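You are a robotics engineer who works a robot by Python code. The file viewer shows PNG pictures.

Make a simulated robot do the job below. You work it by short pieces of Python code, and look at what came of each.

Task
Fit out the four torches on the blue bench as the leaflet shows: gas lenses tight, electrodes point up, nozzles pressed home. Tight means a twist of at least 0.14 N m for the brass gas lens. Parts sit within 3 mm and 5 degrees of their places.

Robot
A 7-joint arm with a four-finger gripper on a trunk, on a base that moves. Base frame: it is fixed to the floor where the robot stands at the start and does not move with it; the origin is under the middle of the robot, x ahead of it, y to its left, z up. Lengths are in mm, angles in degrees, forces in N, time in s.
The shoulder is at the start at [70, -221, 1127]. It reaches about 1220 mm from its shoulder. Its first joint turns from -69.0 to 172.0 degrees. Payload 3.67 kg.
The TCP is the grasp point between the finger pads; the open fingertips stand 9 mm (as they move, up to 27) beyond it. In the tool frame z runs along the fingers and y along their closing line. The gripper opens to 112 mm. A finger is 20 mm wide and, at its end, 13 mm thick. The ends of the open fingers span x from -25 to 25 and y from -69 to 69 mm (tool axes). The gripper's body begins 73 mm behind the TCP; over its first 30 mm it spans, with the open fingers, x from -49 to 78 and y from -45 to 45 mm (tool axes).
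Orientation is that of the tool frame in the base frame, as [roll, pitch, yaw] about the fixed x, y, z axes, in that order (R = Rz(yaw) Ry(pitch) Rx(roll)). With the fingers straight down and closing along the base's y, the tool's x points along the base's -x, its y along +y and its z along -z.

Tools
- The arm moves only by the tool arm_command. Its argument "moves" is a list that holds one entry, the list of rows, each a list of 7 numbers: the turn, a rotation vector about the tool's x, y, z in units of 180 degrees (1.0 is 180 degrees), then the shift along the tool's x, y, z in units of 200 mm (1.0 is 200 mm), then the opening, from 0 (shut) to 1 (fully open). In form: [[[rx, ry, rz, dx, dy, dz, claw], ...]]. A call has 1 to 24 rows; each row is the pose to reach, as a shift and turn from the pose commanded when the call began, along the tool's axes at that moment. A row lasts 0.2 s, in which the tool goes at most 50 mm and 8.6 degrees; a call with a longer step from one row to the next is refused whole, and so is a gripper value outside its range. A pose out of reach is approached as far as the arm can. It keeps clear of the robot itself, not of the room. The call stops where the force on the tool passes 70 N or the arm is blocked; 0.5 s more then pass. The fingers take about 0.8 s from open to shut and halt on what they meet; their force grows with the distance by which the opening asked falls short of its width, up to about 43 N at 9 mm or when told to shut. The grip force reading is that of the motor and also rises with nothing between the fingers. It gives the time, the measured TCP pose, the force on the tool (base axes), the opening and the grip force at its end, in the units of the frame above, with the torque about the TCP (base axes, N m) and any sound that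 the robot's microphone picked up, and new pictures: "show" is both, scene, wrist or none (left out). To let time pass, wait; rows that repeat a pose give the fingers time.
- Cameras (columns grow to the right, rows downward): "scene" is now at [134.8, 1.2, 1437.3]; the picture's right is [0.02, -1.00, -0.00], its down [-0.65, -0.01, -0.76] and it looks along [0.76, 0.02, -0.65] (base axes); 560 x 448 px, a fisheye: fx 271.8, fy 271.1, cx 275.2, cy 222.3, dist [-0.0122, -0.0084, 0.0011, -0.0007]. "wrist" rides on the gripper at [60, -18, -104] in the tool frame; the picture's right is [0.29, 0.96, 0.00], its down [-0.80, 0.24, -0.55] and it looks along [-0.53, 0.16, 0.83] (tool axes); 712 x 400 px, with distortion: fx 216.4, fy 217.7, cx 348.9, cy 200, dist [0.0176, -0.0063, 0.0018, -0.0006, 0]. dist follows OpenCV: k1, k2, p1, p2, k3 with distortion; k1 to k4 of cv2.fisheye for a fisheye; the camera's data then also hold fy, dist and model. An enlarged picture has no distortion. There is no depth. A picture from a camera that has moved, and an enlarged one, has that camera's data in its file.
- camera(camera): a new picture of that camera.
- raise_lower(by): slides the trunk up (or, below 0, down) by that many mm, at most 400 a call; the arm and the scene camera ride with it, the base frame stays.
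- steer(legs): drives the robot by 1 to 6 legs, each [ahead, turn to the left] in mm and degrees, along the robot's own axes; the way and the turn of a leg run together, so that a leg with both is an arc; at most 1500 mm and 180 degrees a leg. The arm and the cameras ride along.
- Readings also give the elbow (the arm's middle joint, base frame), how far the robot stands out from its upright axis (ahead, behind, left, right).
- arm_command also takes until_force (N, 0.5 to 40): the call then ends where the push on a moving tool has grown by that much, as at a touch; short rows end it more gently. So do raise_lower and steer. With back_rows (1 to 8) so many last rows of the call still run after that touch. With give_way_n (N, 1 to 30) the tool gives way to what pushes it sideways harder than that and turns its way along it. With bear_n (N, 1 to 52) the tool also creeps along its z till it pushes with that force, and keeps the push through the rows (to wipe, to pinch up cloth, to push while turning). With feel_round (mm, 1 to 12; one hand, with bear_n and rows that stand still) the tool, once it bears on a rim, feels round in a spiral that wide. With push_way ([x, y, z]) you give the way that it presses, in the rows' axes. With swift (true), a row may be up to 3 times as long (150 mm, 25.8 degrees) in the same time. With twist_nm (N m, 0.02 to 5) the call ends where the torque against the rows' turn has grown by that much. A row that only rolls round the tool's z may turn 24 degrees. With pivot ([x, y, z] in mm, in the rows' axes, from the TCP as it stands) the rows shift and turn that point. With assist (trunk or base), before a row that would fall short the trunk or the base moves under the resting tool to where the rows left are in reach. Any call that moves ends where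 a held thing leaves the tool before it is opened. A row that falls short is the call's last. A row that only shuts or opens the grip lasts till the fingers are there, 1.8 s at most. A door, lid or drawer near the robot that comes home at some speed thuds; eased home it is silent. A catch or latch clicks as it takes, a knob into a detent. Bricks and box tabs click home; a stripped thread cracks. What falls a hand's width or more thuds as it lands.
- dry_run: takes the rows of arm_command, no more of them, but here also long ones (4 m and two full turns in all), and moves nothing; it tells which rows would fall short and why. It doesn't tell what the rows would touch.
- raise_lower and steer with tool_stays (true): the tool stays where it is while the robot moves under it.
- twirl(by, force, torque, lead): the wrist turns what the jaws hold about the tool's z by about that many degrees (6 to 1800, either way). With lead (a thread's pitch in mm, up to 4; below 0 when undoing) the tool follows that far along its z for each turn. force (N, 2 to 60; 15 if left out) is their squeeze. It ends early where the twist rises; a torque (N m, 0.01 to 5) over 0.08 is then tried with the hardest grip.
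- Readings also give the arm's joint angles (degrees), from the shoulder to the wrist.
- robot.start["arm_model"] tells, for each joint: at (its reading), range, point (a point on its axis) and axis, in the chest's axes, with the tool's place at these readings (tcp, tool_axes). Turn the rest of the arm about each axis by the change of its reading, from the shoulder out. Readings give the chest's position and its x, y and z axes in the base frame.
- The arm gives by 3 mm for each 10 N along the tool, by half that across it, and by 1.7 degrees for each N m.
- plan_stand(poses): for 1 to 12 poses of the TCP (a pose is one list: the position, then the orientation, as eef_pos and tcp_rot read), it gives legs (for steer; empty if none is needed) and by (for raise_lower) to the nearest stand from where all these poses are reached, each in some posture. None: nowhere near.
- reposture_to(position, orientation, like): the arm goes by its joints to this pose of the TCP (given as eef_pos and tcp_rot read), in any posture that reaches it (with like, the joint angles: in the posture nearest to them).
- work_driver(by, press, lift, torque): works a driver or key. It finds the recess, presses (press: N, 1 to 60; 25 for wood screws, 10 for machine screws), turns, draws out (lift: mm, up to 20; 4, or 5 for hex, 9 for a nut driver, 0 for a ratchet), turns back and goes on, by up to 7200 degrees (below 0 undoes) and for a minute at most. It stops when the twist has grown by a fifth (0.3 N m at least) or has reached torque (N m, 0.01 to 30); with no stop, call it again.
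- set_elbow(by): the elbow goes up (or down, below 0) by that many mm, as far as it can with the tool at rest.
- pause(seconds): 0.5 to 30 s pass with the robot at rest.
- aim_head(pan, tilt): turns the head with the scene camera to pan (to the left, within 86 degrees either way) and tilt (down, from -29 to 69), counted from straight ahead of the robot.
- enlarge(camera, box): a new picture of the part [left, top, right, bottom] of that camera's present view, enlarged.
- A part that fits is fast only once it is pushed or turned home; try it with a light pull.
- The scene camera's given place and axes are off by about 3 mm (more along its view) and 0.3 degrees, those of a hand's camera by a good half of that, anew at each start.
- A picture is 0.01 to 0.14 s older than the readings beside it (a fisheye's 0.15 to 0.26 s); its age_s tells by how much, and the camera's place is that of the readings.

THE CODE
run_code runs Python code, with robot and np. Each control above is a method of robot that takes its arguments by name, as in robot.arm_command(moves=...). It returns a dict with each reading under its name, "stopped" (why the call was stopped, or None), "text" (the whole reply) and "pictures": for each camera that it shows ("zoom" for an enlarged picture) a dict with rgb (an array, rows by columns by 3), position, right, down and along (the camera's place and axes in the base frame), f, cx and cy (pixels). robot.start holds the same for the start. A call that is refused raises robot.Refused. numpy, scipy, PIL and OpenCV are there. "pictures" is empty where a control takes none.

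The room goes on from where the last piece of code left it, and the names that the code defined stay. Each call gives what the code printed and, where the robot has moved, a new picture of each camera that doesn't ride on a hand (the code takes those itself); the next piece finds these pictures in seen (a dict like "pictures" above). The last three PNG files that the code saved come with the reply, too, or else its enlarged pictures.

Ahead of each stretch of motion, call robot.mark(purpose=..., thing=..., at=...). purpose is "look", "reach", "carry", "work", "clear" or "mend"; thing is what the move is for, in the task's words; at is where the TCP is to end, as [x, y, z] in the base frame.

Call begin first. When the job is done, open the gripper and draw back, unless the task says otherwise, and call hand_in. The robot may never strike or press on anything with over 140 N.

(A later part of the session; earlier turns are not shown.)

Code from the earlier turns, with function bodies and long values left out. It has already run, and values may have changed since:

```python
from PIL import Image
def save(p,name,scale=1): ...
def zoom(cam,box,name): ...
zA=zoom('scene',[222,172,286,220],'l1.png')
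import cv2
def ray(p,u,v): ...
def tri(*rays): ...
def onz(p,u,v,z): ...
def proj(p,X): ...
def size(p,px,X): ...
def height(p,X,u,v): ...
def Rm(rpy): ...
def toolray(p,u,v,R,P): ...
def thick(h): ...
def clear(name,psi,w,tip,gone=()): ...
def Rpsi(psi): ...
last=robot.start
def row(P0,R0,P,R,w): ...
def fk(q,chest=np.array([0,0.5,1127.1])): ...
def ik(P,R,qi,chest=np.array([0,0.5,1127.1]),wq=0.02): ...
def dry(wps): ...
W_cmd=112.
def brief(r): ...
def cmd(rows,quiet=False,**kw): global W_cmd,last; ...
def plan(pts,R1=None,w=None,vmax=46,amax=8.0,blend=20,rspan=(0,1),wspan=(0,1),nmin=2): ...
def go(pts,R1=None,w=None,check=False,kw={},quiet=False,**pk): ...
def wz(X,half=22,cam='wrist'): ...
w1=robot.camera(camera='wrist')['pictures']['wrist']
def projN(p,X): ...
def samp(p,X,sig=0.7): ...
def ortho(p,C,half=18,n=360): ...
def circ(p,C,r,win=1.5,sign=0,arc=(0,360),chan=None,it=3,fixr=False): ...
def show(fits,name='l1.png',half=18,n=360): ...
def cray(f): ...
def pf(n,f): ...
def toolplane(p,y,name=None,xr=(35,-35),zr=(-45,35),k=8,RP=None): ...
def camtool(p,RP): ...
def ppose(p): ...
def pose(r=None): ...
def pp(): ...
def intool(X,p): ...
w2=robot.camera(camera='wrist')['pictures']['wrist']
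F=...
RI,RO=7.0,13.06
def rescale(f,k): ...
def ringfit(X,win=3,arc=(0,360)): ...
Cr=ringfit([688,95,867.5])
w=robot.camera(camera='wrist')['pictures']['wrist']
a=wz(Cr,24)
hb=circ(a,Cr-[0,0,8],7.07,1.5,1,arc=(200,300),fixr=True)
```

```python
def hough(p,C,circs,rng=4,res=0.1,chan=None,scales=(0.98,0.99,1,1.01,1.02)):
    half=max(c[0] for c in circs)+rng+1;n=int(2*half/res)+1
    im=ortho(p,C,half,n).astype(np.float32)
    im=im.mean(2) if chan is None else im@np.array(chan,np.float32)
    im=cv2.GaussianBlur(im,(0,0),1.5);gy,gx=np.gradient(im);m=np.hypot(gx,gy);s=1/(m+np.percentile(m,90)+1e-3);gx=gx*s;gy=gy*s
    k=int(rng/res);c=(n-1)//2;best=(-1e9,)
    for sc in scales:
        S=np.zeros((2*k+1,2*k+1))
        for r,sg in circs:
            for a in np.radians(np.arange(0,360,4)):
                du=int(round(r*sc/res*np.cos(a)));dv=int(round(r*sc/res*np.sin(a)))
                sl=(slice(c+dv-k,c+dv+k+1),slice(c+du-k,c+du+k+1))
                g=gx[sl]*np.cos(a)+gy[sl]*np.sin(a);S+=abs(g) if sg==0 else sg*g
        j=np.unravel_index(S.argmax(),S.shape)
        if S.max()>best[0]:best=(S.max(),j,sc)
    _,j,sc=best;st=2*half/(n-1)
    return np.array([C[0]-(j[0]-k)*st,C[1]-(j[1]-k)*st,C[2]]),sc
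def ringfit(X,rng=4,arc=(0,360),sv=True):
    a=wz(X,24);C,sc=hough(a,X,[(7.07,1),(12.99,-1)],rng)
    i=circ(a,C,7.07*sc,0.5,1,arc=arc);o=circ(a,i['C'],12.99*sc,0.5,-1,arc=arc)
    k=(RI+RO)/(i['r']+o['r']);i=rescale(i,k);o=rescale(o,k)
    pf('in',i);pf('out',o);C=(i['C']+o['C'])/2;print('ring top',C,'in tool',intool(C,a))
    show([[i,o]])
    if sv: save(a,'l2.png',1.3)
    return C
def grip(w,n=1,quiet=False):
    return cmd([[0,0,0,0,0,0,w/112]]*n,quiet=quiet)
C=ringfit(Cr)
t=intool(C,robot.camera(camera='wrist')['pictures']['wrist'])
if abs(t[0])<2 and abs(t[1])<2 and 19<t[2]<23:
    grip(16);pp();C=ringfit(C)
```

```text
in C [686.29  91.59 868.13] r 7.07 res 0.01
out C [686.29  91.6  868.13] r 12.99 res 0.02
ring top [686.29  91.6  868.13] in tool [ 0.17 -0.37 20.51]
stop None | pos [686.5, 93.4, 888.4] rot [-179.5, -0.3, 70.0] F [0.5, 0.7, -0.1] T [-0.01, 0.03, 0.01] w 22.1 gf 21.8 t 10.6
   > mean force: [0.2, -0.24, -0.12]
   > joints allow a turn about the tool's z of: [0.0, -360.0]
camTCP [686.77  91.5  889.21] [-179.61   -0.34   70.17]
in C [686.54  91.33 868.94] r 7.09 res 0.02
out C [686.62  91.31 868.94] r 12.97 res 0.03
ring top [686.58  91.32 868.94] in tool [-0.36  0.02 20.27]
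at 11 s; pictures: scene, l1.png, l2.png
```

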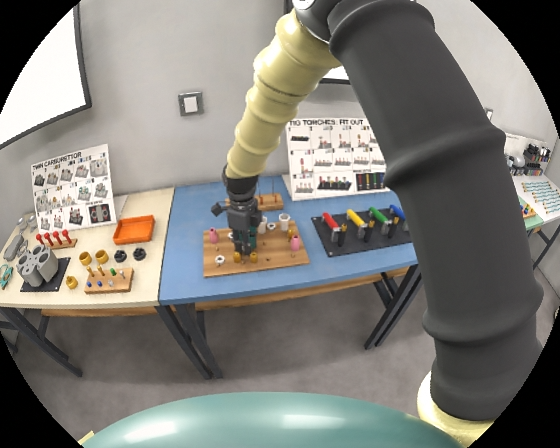

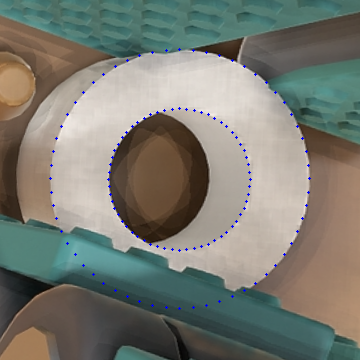

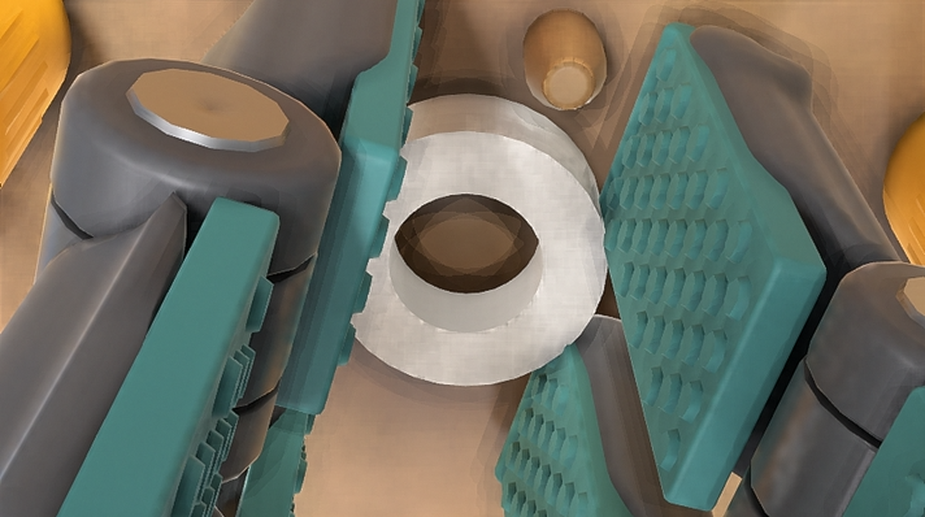

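```python
robot.mark(purpose='carry',thing='white ring onto the red torch',at=[704,-189,955])
P,R=pose()
r=go([P+[0,0,65],[702,-140,1025],[704.5,-189,1027]],Rpsi(70),blend=30,check=True);pp()
P,R=pose()
C=ringfit(P+R@[-0.36,0,20.3],rng=2,sv=False)
st1=wz([704.5,-189,943],22);save(st1,'l2.png',1.5)
w=robot.camera(camera='wrist')['pictures']['wrist'];save(w,'w0.png',1.5)
```

```text
stop None | pos [701.5, -185.9, 1026.4] rot [180.0, 0.1, 69.7] F [0.6, -0.1, -0.4] T [0.01, -0.01, 0.01] w 22.1 gf 21.3 t 13.1
   > joints allow a turn about the tool's z of: [70.0, -340.0]
camTCP [ 703.21 -187.69 1026.68] [179.97   0.16  69.66]
in C [ 703.1  -187.73 1007.13] r 7.07 res 0.03
out C [ 703.06 -187.79 1007.13] r 12.99 res 0.04
ring top [ 703.08 -187.76 1007.13] in tool [-0.06 -0.1  19.55]
at 13 s; pictures: scene, l1.png, l2.png, w0.png
```

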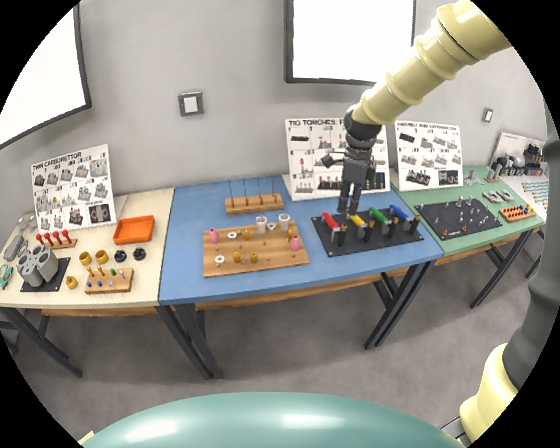

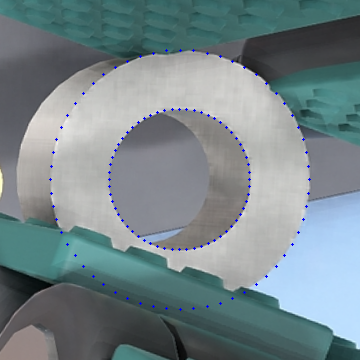

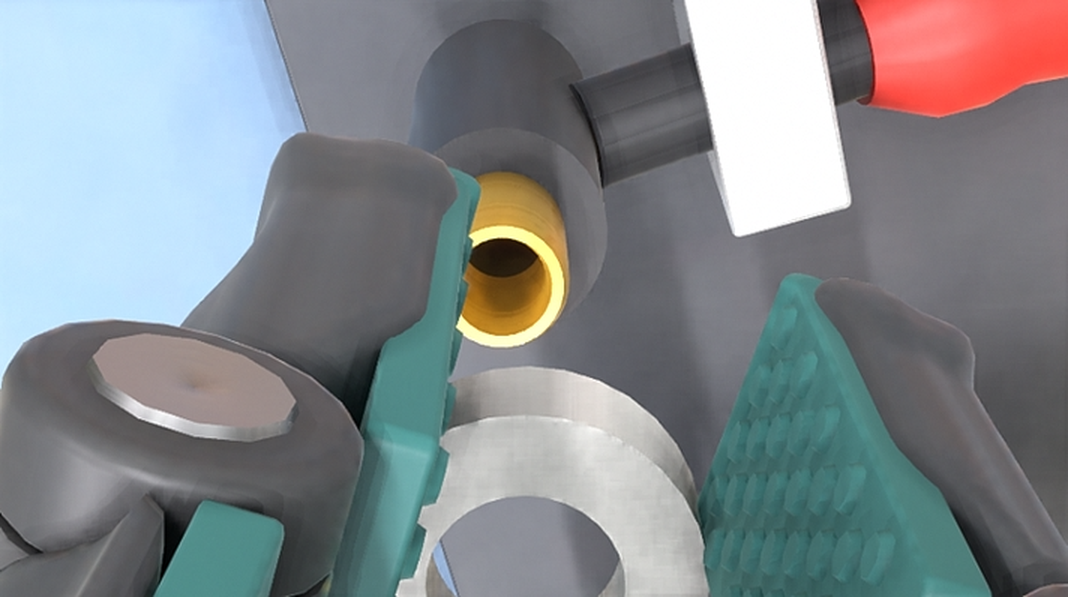

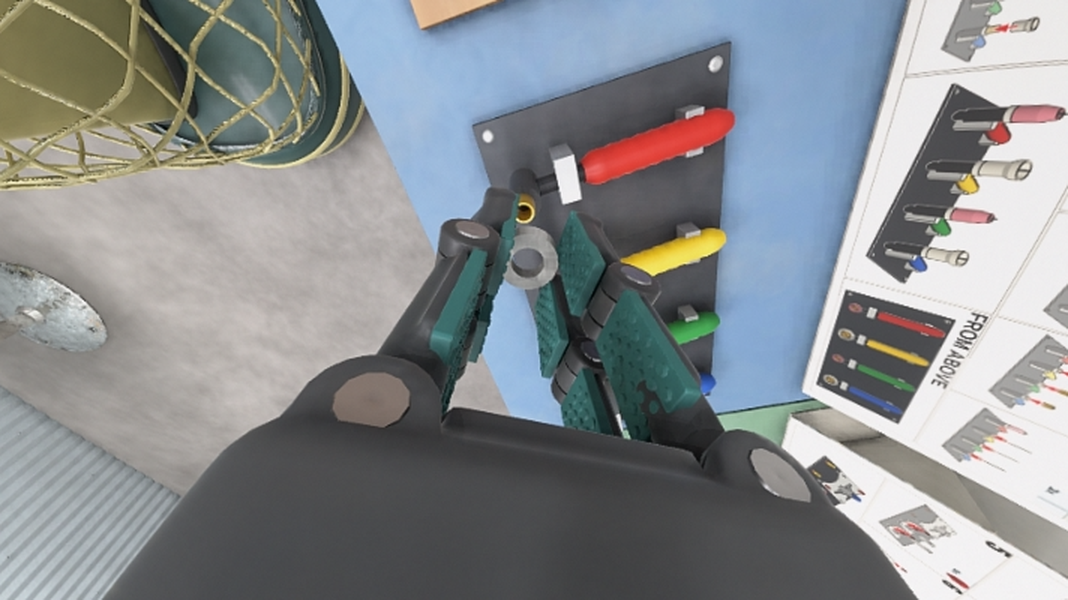

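```python
C=onz(st1,504/1.5,286/1.5,943)
so_=circ(st1,C,6.5,0.8,-1,arc=(-120,130));si_=circ(st1,so_['C'],5.2,0.6,1,arc=(-120,130));pf('out',so_);pf('in',si_)
hd=circ(st1,[*so_['C'][:2],926],11,1.5,0,arc=(-60,130));pf('head',hd)
g=wz([704,-183,960],42,'scene');save(g,'l2.png',1.6)
s_o=circ(g,[704.15,-183,939.5],6.5,1,-1,arc=(-90,90));s_i=circ(g,[704.15,-183,939.5],5.1,0.8,1);pf('scene out',s_o);pf('scene in',s_i)
show([[so_,si_,hd],[s_o,s_i]],half=14)
o,d=cray(s_i);print(tri((o+[0.3,-7,3.6],d),cray(si_)))
print(intool(si_['C'],st1))
```

```text
out C [ 701.42 -187.74  943.  ] r 6.09 res 0.02
in C [ 701.43 -187.75  943.  ] r 4.88 res 0.02
head C [ 701.42 -187.95  926.  ] r 11.11 res 0.02
scene out C [ 704.19 -183.41  939.5 ] r 6.15 res 0.07
scene in C [ 704.24 -183.48  939.5 ] r 4.78 res 0.10
(array([ 701.44, -188.26,  945.43]), [1.26, 1.26])
[-0.45 -1.68 83.68]
at 13 s; pictures: l2.png, l1.png
```

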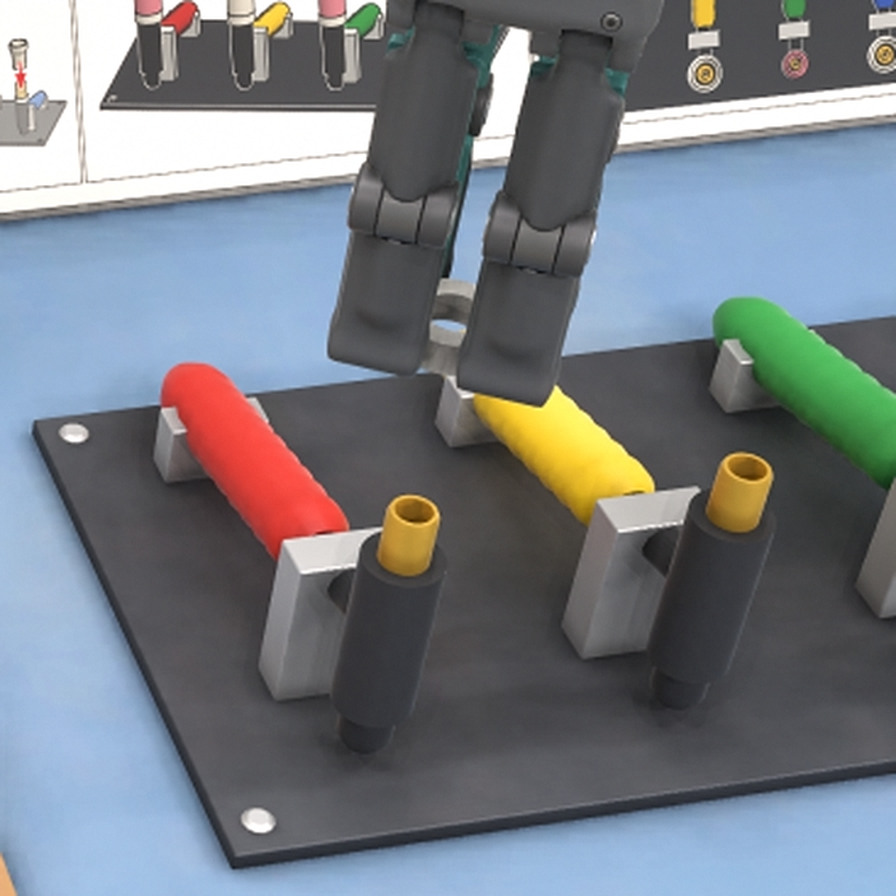

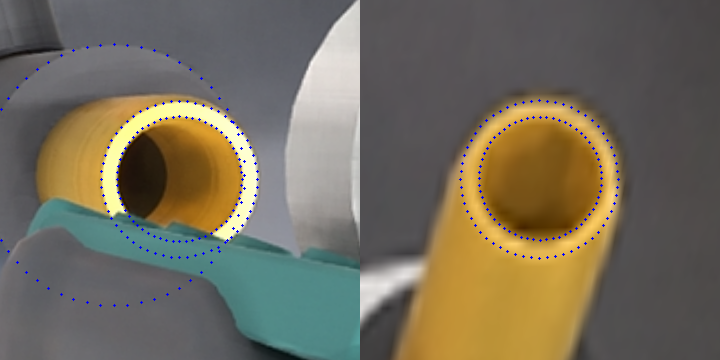

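```python
SO,SI,SH=6.03,4.83,16.5
S=rescale(si_,(SO+SI)/(so_['r']+si_['r']))['C'];print(S)
R=Rpsi(70);pt=np.array([-0.2,0,27.9])
r=go([S-R@pt+[0,0,3]],R,vmax=25);pp()
P,R=pose()
C=ringfit(P+R@[-0.2,0,20],rng=2,sv=False)
st2=wz(S,16);save(st2,'l2.png',1.5)
f=circ(st2,S,6.03,1.2,-1,arc=(200,320),fixr=True);pf('stud',f);f2=circ(st2,S,4.83,1.0,1,arc=(200,320),fixr=True);pf('stud in',f2);print(intool(f['C'],st2))
show([[f,f2]],half=14)
```

```text
[ 701.47 -187.14  944.81]
stop None | pos [702.7, -186.0, 975.1] rot [179.6, -0.1, 70.1] F [0.5, 0.1, -0.4] T [-0.01, -0.01, 0.01] w 22.1 gf 21.2 t 14.2
   > joints allow a turn about the tool's z of: [80.0, -340.0]
camTCP [ 701.91 -188.5   975.36] [179.59   0.01  70.07]
in C [ 701.94 -188.67  955.52] r 7.08 res 0.03
out C [ 701.99 -188.73  955.52] r 12.98 res 0.05
ring top [ 701.96 -188.7   955.52] in tool [-0.17 -0.03 19.84]
stud C [ 701.41 -186.74  944.81] r 6.03 res 0.07
stud in C [ 701.74 -186.46  944.81] r 4.83 res 0.05
[ 1.49 -1.29 30.54]
at 14 s; pictures: scene, l2.png, l1.png
```

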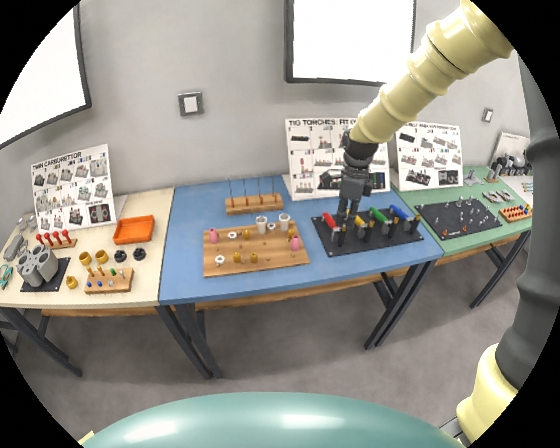

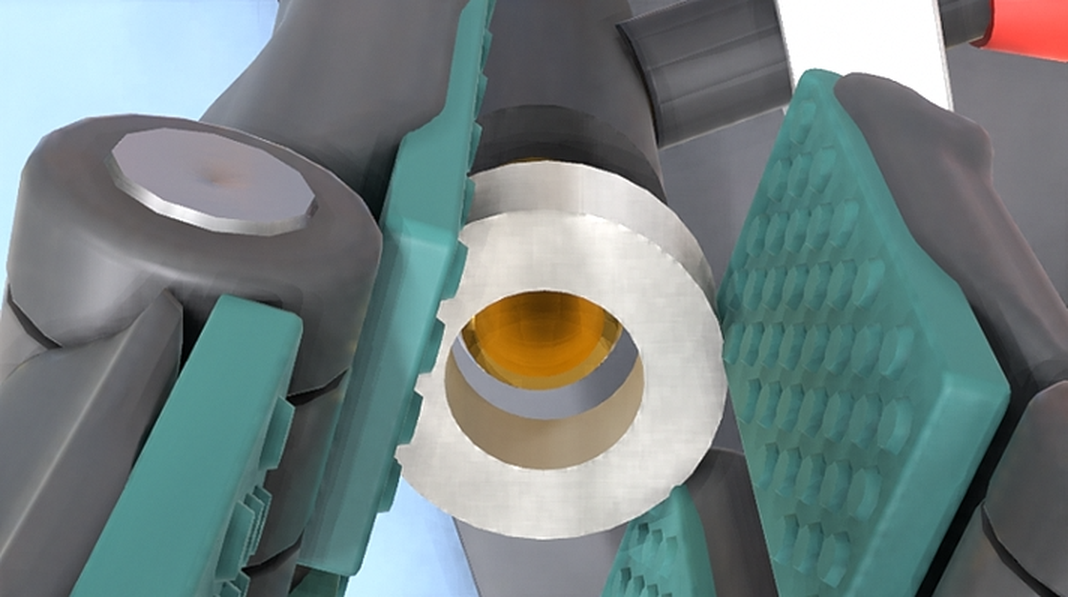

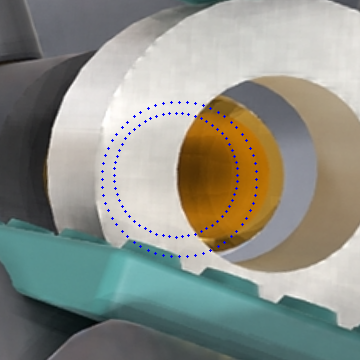

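```python
f=circ(st2,[701.6,-188.6,944.8],6.03,1.0,-1,arc=(195,315),fixr=True,chan=[1,0,-1]);pf('stud',f);t=intool(f['C'],st2);print(t)
show([[f]],half=14)
if np.hypot(t[0]+0.2,t[1])<1.2:
    R=Rpsi(70);S2=f['C']
    r=go([S2-R@pt+[0,0,1],S2-R@pt-[0,0,SH+1.5]],R,vmax=5,blend=1,kw=dict(until_force=4));pp()
    st3=wz(S2,16);save(st3,'l2.png',1.5)
```

```text
stud C [ 701.77 -188.8   944.8 ] r 6.03 res 0.01
[-0.32 -0.25 30.56]
stop stopped in row 6: the force on the tool changed by as much as was asked; the commanded pose now lies on the row's line, as far along as the tool got | pos [701.4, -185.7, 957.5] rot [179.9, -0.2, 70.1] F [-0.1, -0.3, 1.4] T [-0.03, -0.02, 0.01] w 22.1 gf 21.4 t 15.9
   > joints allow a turn about the tool's z of: [80.0, -340.0]
   > stopped in row 6: the force on the tool changed by as much as was asked; the commanded pose now lies on the row's line, as far along as the tool got
camTCP [ 701.48 -189.15  958.34] [-179.93   -0.13   69.99]
at 16 s; pictures: scene, l1.png, l2.png
```

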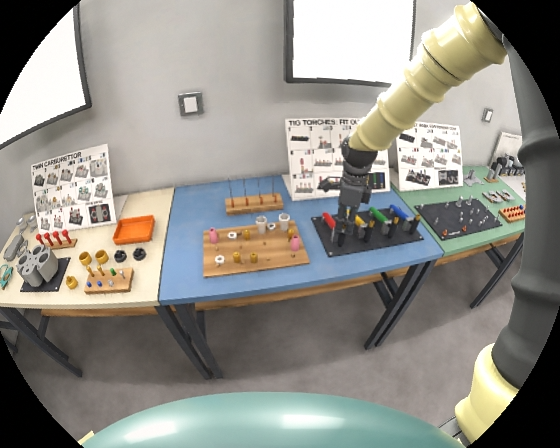

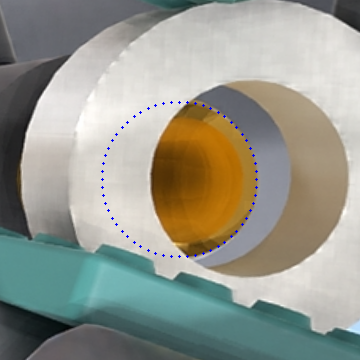

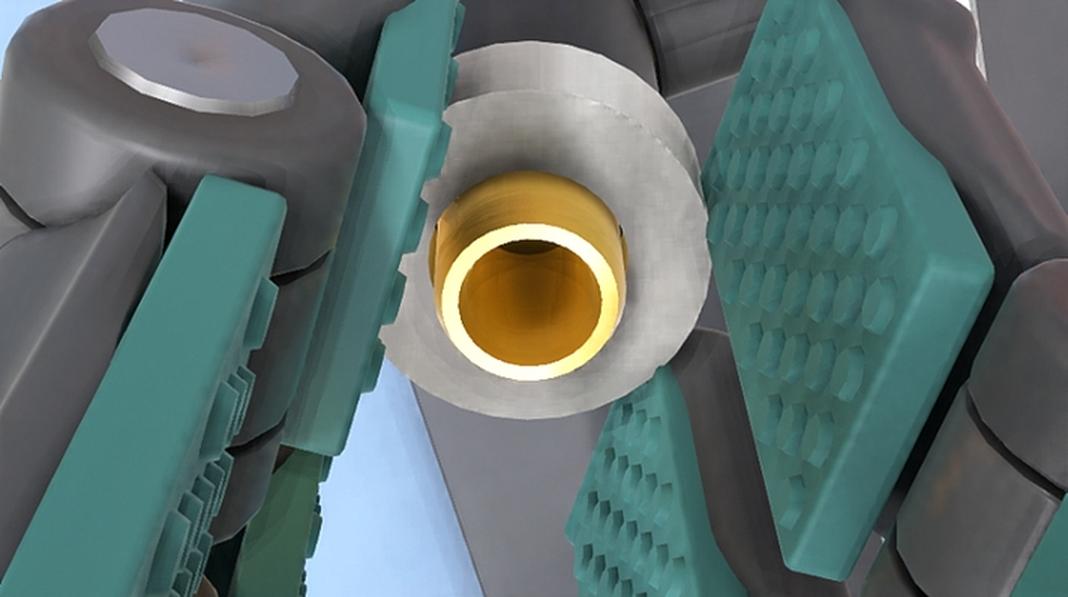

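```python
def studfit(X,rng=3,arc=(0,360),a=None):
    a=a or wz(X,16);C,sc=hough(a,X,[(SI,1),(SO,-1)],rng,res=0.07)
    i=circ(a,C,SI*sc,0.45,1,arc=arc);o=circ(a,i['C'],SO*sc,0.45,-1,arc=arc)
    k=(SI+SO)/(i['r']+o['r']);i=rescale(i,k);o=rescale(o,k)
    pf('in',i);pf('out',o);C=(i['C']+o['C'])/2;print('stud top',C,'in tool',intool(C,a))
    show([[i,o]],half=14);return C
S3=studfit(S2,a=st3)
P,R=pose()
o=circ(st3,P+R@[-0.2,0,20],12.99,0.7,-1,arc=(190,300),fixr=True);pf('ring',o);print(intool(o['C'],st3))
show([[o]],'l3.png')
g=wz([704,-183,935],25,'scene');save(g,'l2.png',1.5)
```

```text
in C [ 701.45 -188.79  945.48] r 4.86 res 0.01
out C [ 701.46 -188.79  945.48] r 6.00 res 0.02
stud top [ 701.45 -188.79  945.48] in tool [ 0.3  -0.13 12.86]
ring C [ 701.53 -189.35  938.34] r 12.99 res 0.02
[-0.22  0.14 20.  ]
at 16 s; pictures: l1.png, l3.png, l2.png
```

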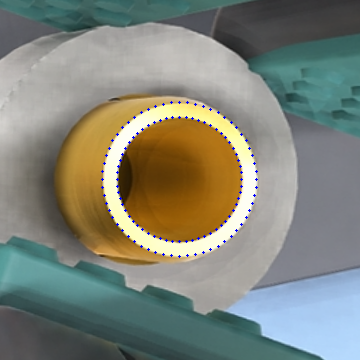

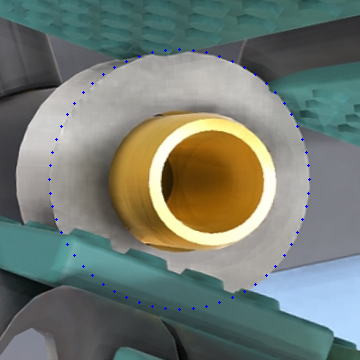

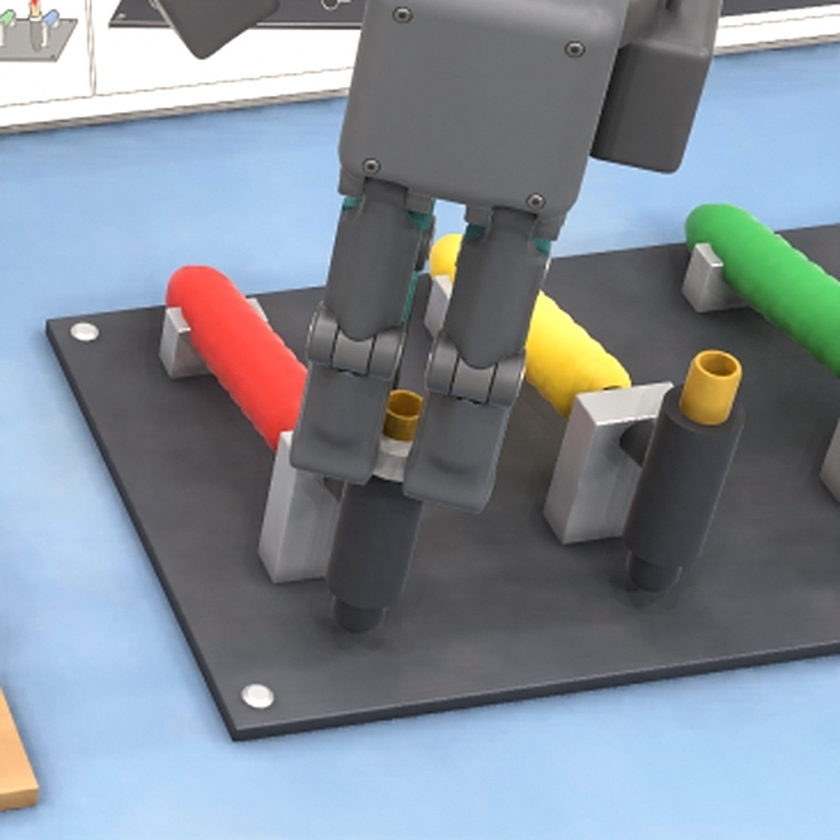

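```python
robot.mark(purpose='work',thing='white ring on the red torch',at=[701.5,-187,956])
def dz(d,w=None,n=3,hold=0,**kw):
    w=W_cmd if w is None else w
    rows=[[0,0,0,0,0,d*(i+1)/n/200,w/112] for i in range(n)];rows+=[rows[-1]]*hold
    return cmd(rows,**kw)
dz(3,n=2,hold=2);S3=studfit(S3)
```

```text
stop None | pos [701.0, -185.3, 957.5] rot [-180.0, -0.2, 70.1] F [-1.3, 0.1, 7.3] T [0.03, 0.1, 0.03] w 22.1 gf 20.9 t 16.8
   > mean force: [-0.4, 0.03, 7.19]
   > joints allow a turn about the tool's z of: [80.0, -340.0]
in C [ 701.44 -188.71  945.52] r 4.86 res 0.01
out C [ 701.45 -188.72  945.52] r 6.00 res 0.01
stud top [ 701.44 -188.72  945.52] in tool [ 0.08  0.39 12.79]
at 17 s; pictures: scene, l1.png
```

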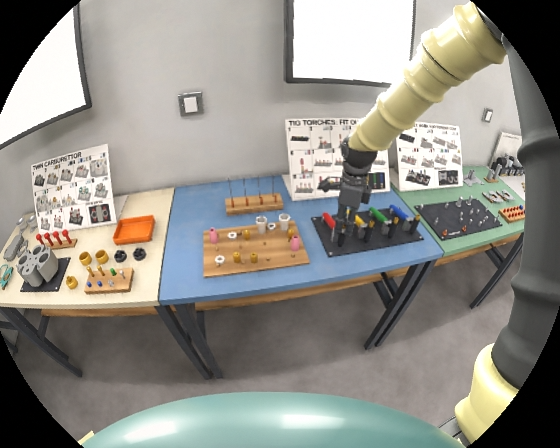

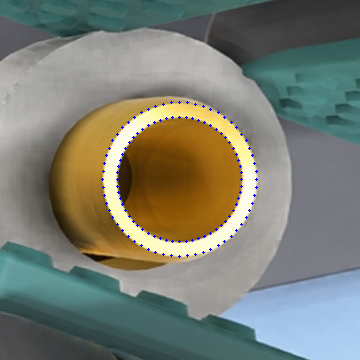

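```python
STUD={'red':S3.copy()}
robot.mark(purpose='clear',thing='white ring on the red torch',at=[701.5,-188,995])
grip(31,quiet=True)
robot.mark(purpose='reach',thing='collet for the red torch',at=[900.5,-5,914])
P,R=pose();R=Rpsi(60)
r=go([P+[0,0,38],[760,-135,995],np.array([908,8,950])-R@[15,0,0]],R,20,blend=24,wspan=(0.25,0.8),check=True);pp()
c1=wz([908,8,893],28);save(c1,'l2.png',1.5)
w=robot.camera(camera='wrist')['pictures']['wrist'];save(w,'w0.png',1.5)
g=wz([704,-183,935],25,'scene');save(g,'l3.png',1)
```

```text
stop None | pos [899.4, -2.7, 945.6] rot [-179.7, -0.2, 60.2] F [0.1, -0.6, 0.1] T [-0.03, 0.01, 0.01] w 20.1 gf 0.1 t 20.3
   > joints allow a turn about the tool's z of: [40.0, -340.0]
camTCP [901.39  -4.12 946.3 ] [-179.95   -0.08   60.2 ]
at 20 s; pictures: scene, l2.png, w0.png, l3.png
```

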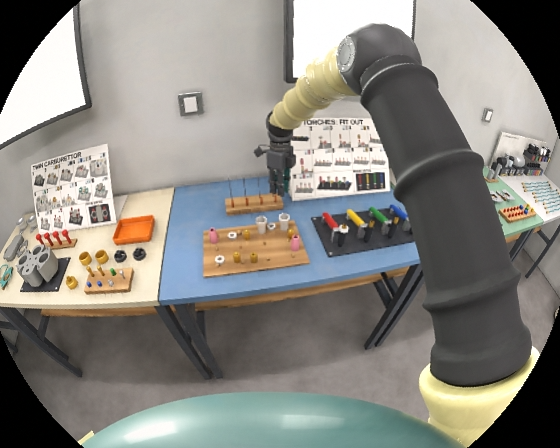

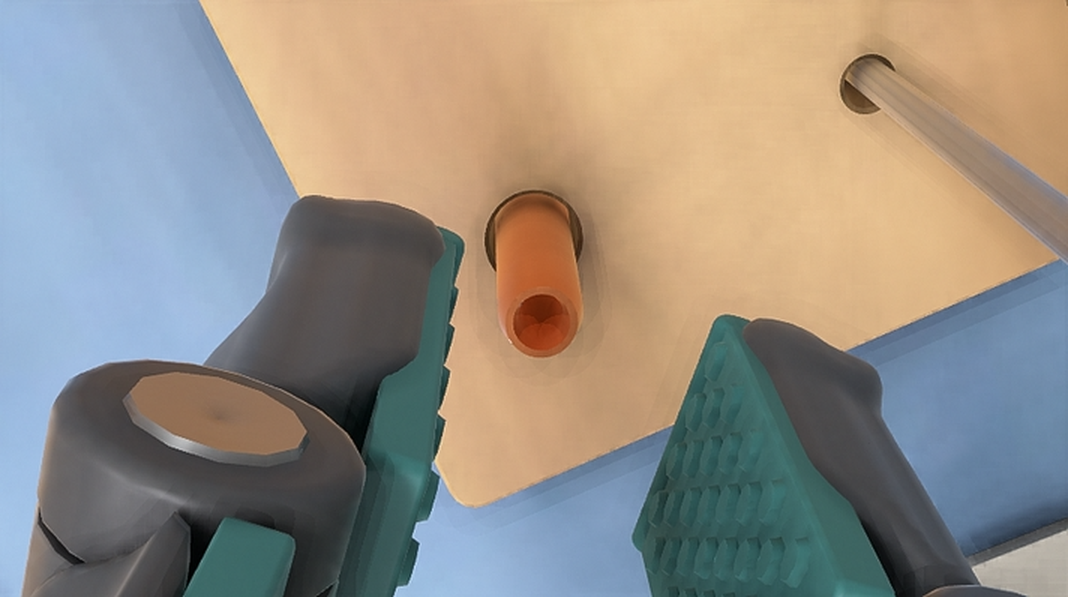

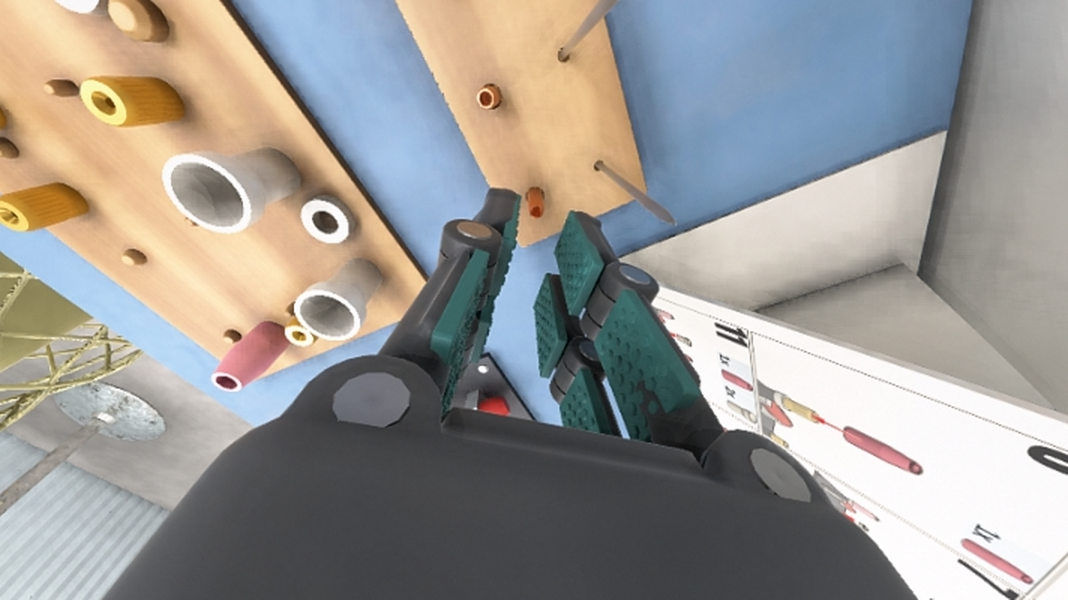

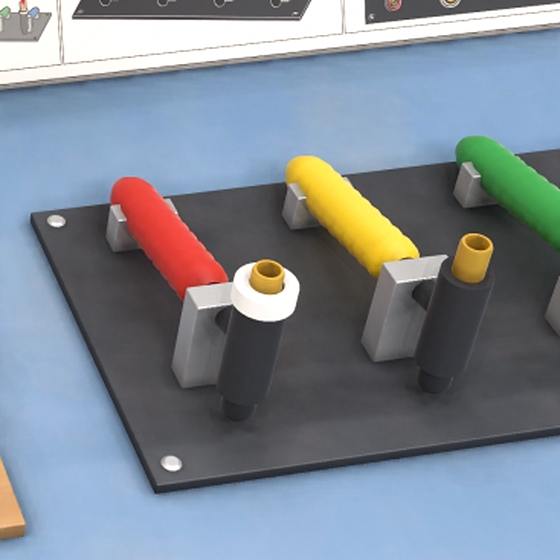

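```python
h=circ(c1,onz(c1,534/1.5,241/1.5,872.5),5,0.8,1,arc=(-40,160));pf('hole',h)
ti=circ(c1,onz(c1,541/1.5,321/1.5,899),2.5,0.5,1);pf('top in',ti)
to=circ(c1,ti['C'],3.15,0.4,1,arc=(190,290));pf('top out',to)
eh=circ(c1,onz(c1,867/1.5,84/1.5,872.5),3,0.8,1,arc=(30,240));pf('el hole',eh)
show([[h],[ti,to],[eh]],half=9)
print(intool(h['C'],c1),intool(ti['C'],c1))
print(tri(cray(ti),(h['C'],np.array([0,0,1.]))))
g=wz([908,15,885],25,'scene');save(g,'l2.png',1.5)
sh=circ(zA,onz(zA,452,332,868.5),5,1,1,arc=(90,270));pf('scene hole',sh)
sh3=circ(zA,onz(zA,344,344,868.5),5,1,1,arc=(90,270));pf('scene hole3',sh3)
c3=wz([898,57,890],16);save(c3,'l3.png',1.2)
```

```text
hole C [908.4   7.4 872.5] r 5.07 res 0.02
top in C [908.36   7.55 899.  ] r 2.56 res 0.01
top out C [908.41   7.56 899.  ] r 3.27 res 0.02
el hole C [943.64  14.85 872.5 ] r 2.78 res 0.01
[13.38  0.42 73.82] [13.53  0.29 47.32]
(array([908.37,   7.4 , 898.55]), [0.03, 0.03])
scene hole C [907.71  15.23 868.5 ] r 4.89 res 0.08
scene hole3 C [897.64  64.48 868.5 ] r 4.88 res 0.08
at 20 s; pictures: l1.png, l2.png, l3.png
```

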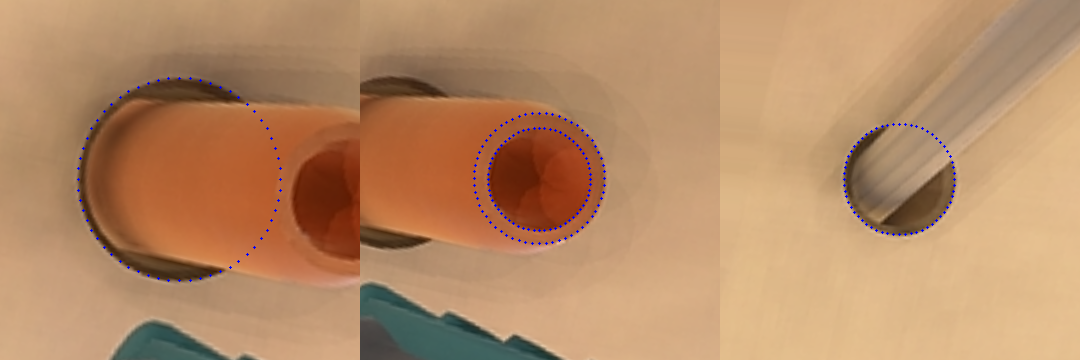

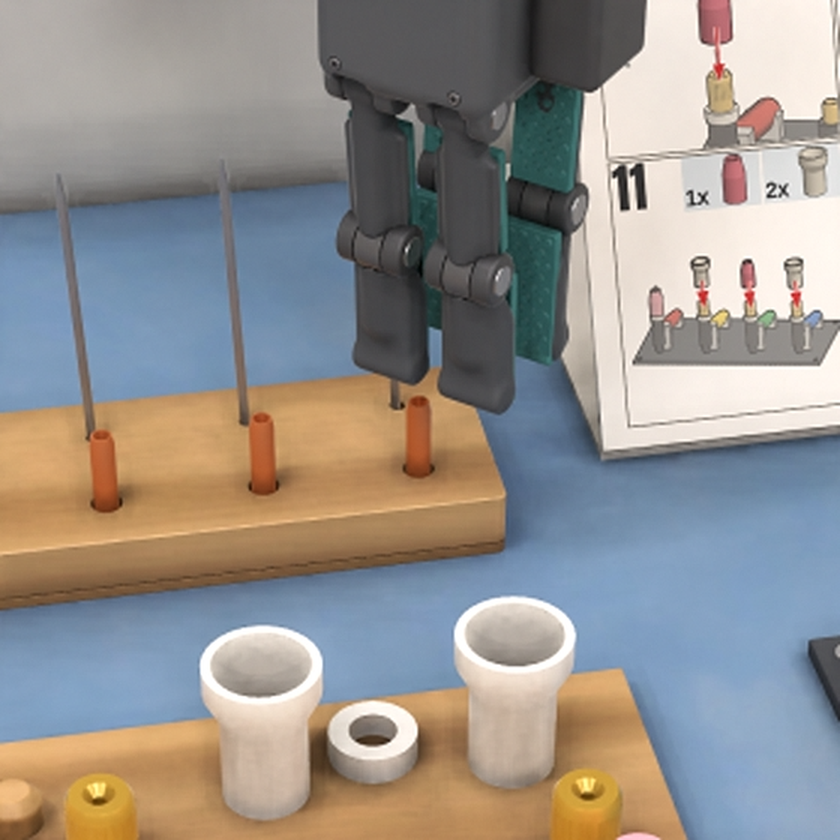

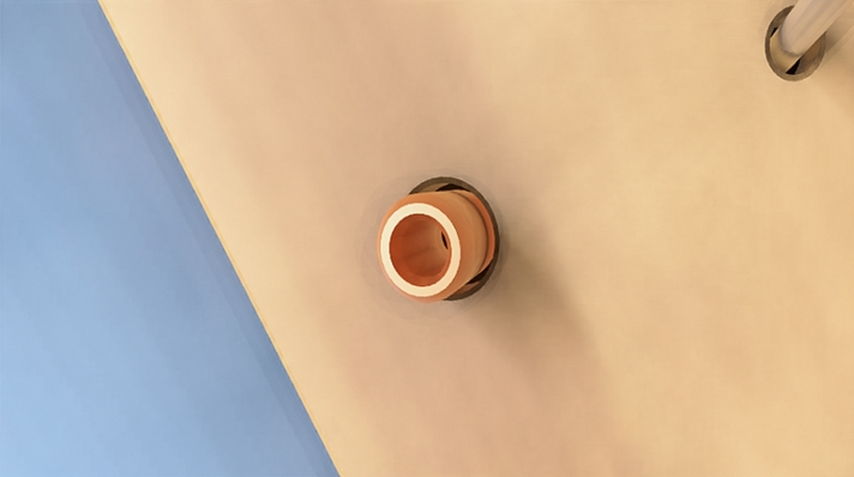

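```python
Ct=rescale(ti,0.987)['C'];print(Ct)
R=Rpsi(60)
r=go([Ct-R@[15,0,28],Ct-R@[15,0,14]],R,17,vmax=20,blend=6);pp()
P,R=pose()
c2=wz(P+R@[15,0,22],20);save(c2,'l2.png',1.5)
C,sc=hough(c2,P+R@[15,0,14],[(2.53,1)],3,res=0.05);t2=circ(c2,C,2.53*sc,0.4,1);pf('top',t2);print(intool(t2['C'],c2))
C,sc=hough(c2,P+R@[15,0,40],[(5,1)],2,res=0.05);h2=circ(c2,C,5*sc,0.4,1,arc=(-20,140));pf('hole',h2);print(intool(h2['C'],c2))
show([[t2],[h2]],half=9)
```

```text
[908.44   8.21 900.97]
stop None | pos [898.8, -2.3, 914.9] rot [180.0, 0.0, 59.7] F [-0.1, 1.1, 0.0] T [-0.03, 0.0, -0.03] w 17.0 gf 0.0 t 21.3
   > joints allow a turn about the tool's z of: [40.0, -340.0]
camTCP [900.28  -5.85 915.41] [179.79   0.23  59.81]
top C [908.39   7.6  901.35] r 2.51 res 0.01
[15.76  0.2  14.  ]
hole C [908.38   7.38 875.35] r 4.98 res 0.01
[15.67  0.2  40.  ]
at 21 s; pictures: scene, l2.png, l1.png
```

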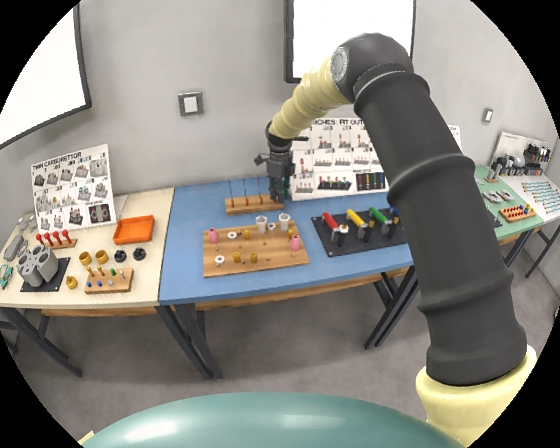

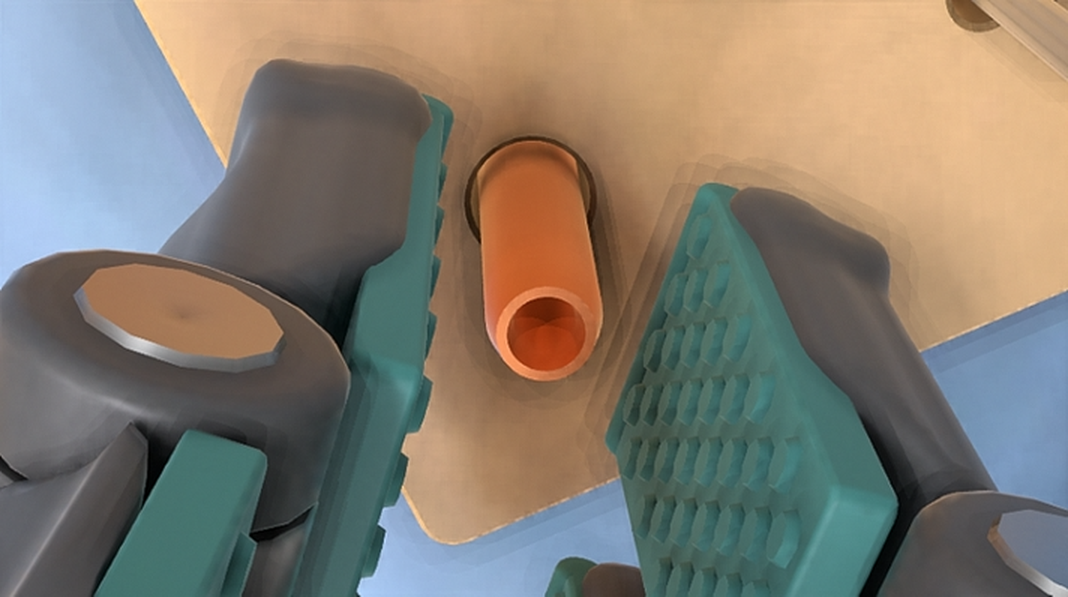

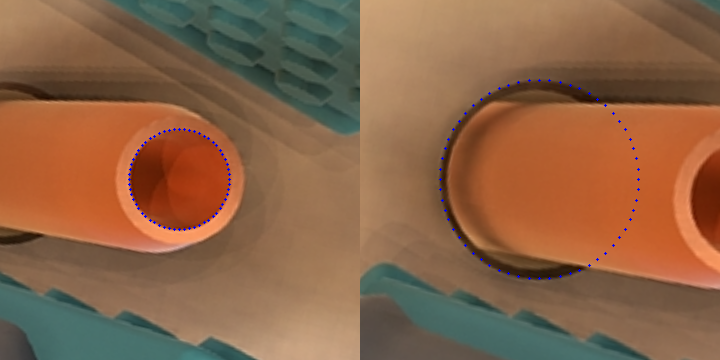

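```python
grip(0)
P,R=pose()
c3=wz(P+R@[15,0,30],22);save(c3,'l1.png',1.3)
if 3<last['width']<9:
    robot.mark(purpose='carry',thing='collet into the red torch',at=[694,-201,975])
    R=Rpsi(60)
    r=go([P+[0,0,55],[760,-140,1025],STUD['red']-R@[15.7,0,14+45+22]],R,blend=24,check=True);pp()
    P,R=pose()
    c4=wz(P+R@[15,0,60],22);save(c4,'l2.png',1.5)
    g=wz([704,-183,960],30,'scene');save(g,'l3.png',1.5)
```

```text
stop None | pos [899.0, -2.4, 914.6] rot [180.0, 0.0, 59.7] F [-0.4, -0.2, 0.1] T [0.03, -0.01, -0.01] w 7.9 gf 43.0 t 21.8
   > mean force: [-0.09, 0.11, 0.12]
   > joints allow a turn about the tool's z of: [40.0, -340.0]
stop None | pos [692.7, -201.4, 1025.1] rot [-179.7, -0.2, 59.8] F [0.2, -0.2, -0.8] T [0.01, 0.05, 0.0] w 7.9 gf 42.5 t 24.3
   > joints allow a turn about the tool's z of: [70.0, -350.0]
camTCP [ 693.48 -204.08 1026.27] [-179.7    -0.22   59.79]
at 24 s; pictures: scene, l1.png, l2.png, l3.png
```

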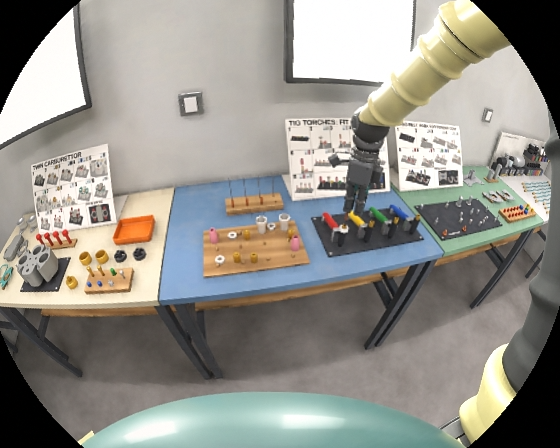

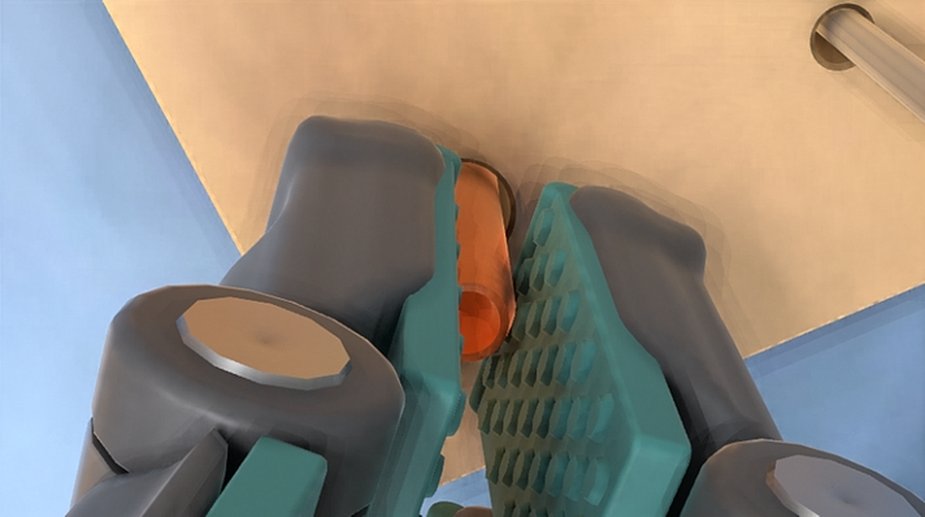

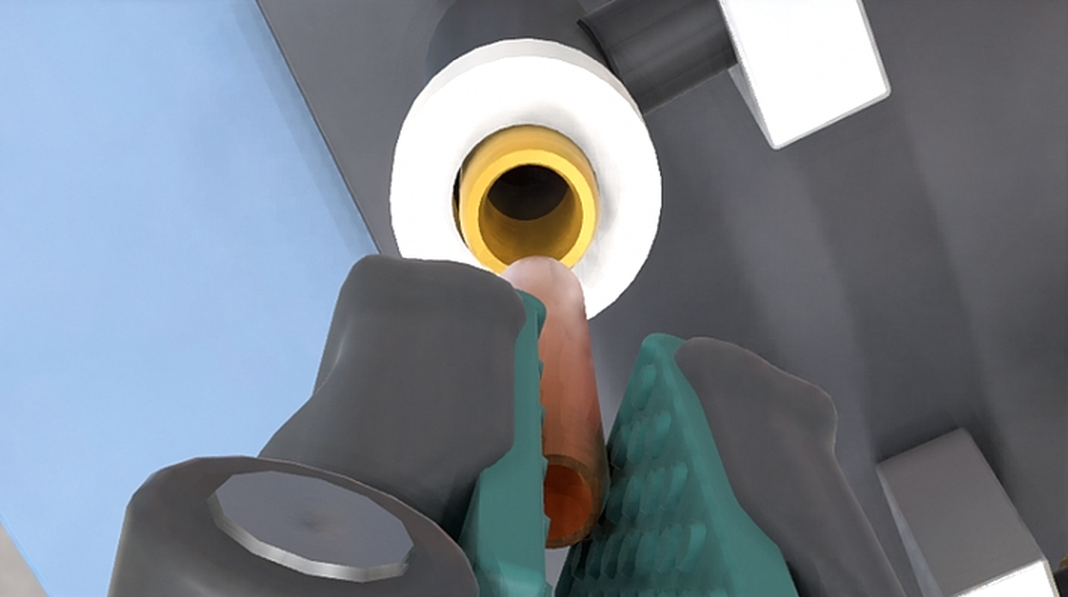

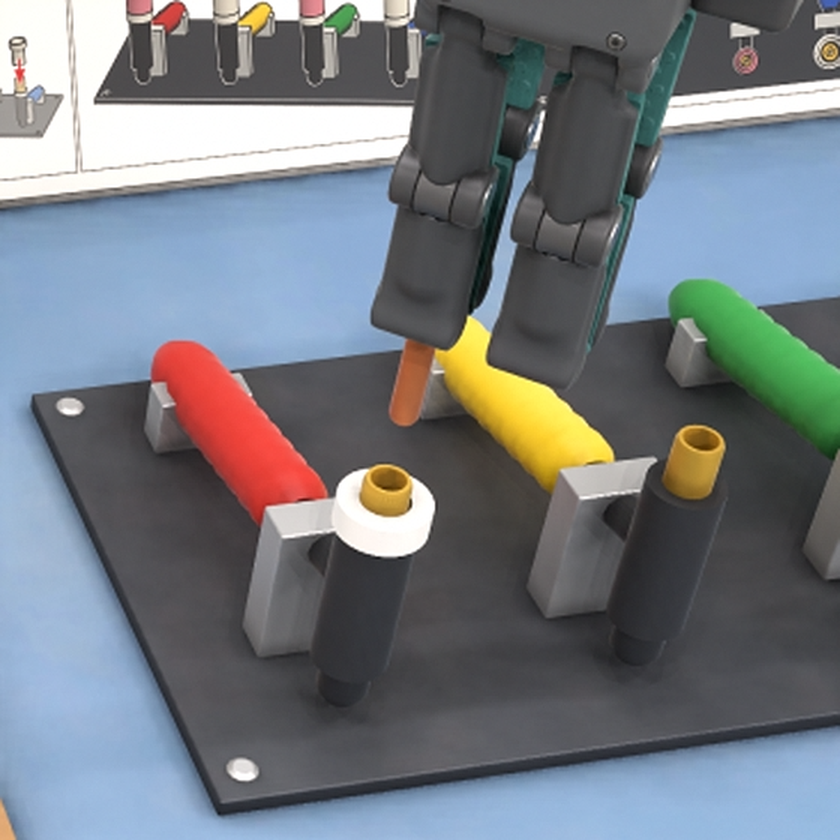

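```python
P,R=pose()
S=studfit(P+R@[15.7,0,81],rng=4,arc=(-60,180),a=c4)
for L in (40,44):
    X=onz(c4,543/1.5,297/1.5,P[2]-14-L)
    e=circ(c4,X,3.85,0.6,0,arc=(-30,110),fixr=True);pf('end',e);print(L,intool(e['C'],c4))
tp=circ(c4,P+R@[15.7,0,14],2.51,0.6,1,arc=(-100,60),fixr=True);print('top',intool(tp['C'],c4))
show([[e],[tp]],half=9,name='l2.png')
si=circ(g,[704.2,-183.4,939.5],4.8,0.8,1);off=S-si['C'];print('scene offset',off)
o,d=ray(g,404/1.5,413/1.5);X,er=tri((o+off,d),cray(e));print(X,er,intool(X,c4))
```

```text
in C [ 701.25 -189.95  943.86] r 4.86 res 0.05
out C [ 701.3  -189.81  943.86] r 6.00 res 0.01
stud top [ 701.27 -189.88  943.86] in tool [15.88  0.02 82.47]
end C [ 701.17 -189.52  972.27] r 3.85 res 0.02
40 [16.25 -0.4  54.07]
end C [ 701.12 -190.61  968.27] r 3.85 res 0.03
44 [15.26  0.13 58.06]
top [15.29  0.6  14.  ]
scene offset [-2.91 -6.31  4.36]
[ 701.12 -190.48  967.21] [0.43, 0.43] [15.37  0.07 59.12]
at 24 s; pictures: l1.png, l2.png
```

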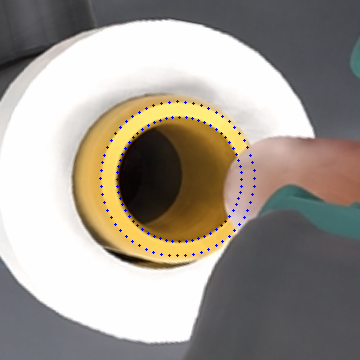

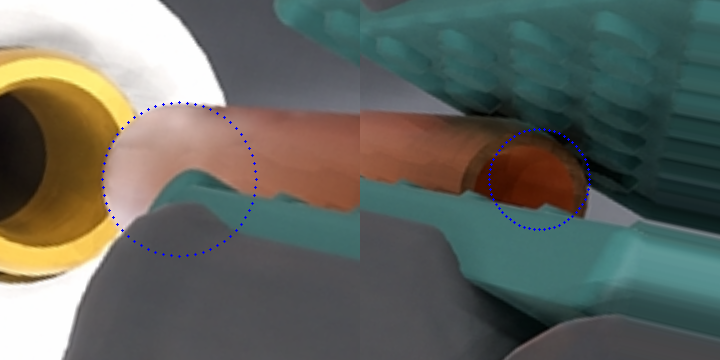

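```python
R=Rpsi(60);ptc=np.array([15.65,0,58])
r=go([S-R@ptc+[0,0,4],S-R@ptc-[0,0,30]],R,vmax=8,blend=2,kw=dict(until_force=4));pp()
P,R=pose()
c5=wz(P+R@[15,0,30],20);save(c5,'l2.png',1.5)
g=wz([704,-183,945],25,'scene');save(g,'l3.png',1.5)
print(intool(S,c5))
```

```text
stop stopped in row 9: the force on the tool changed by as much as was asked; the commanded pose now lies on the row's line, as far along as the tool got | pos [693.2, -199.2, 977.6] rot [179.8, 0.1, 60.2] F [0.4, 1.3, -0.5] T [0.01, -0.01, -0.02] w 7.9 gf 43.1 t 27.2
   > joints allow a turn about the tool's z of: [70.0, -350.0]
   > stopped in row 9: the force on the tool changed by as much as was asked; the commanded pose now lies on the row's line, as far along as the tool got
camTCP [ 694.16 -201.34  976.99] [179.68   0.16  60.2 ]
[13.58  0.29 33.09]
at 27 s; pictures: scene, l2.png, l3.png
```

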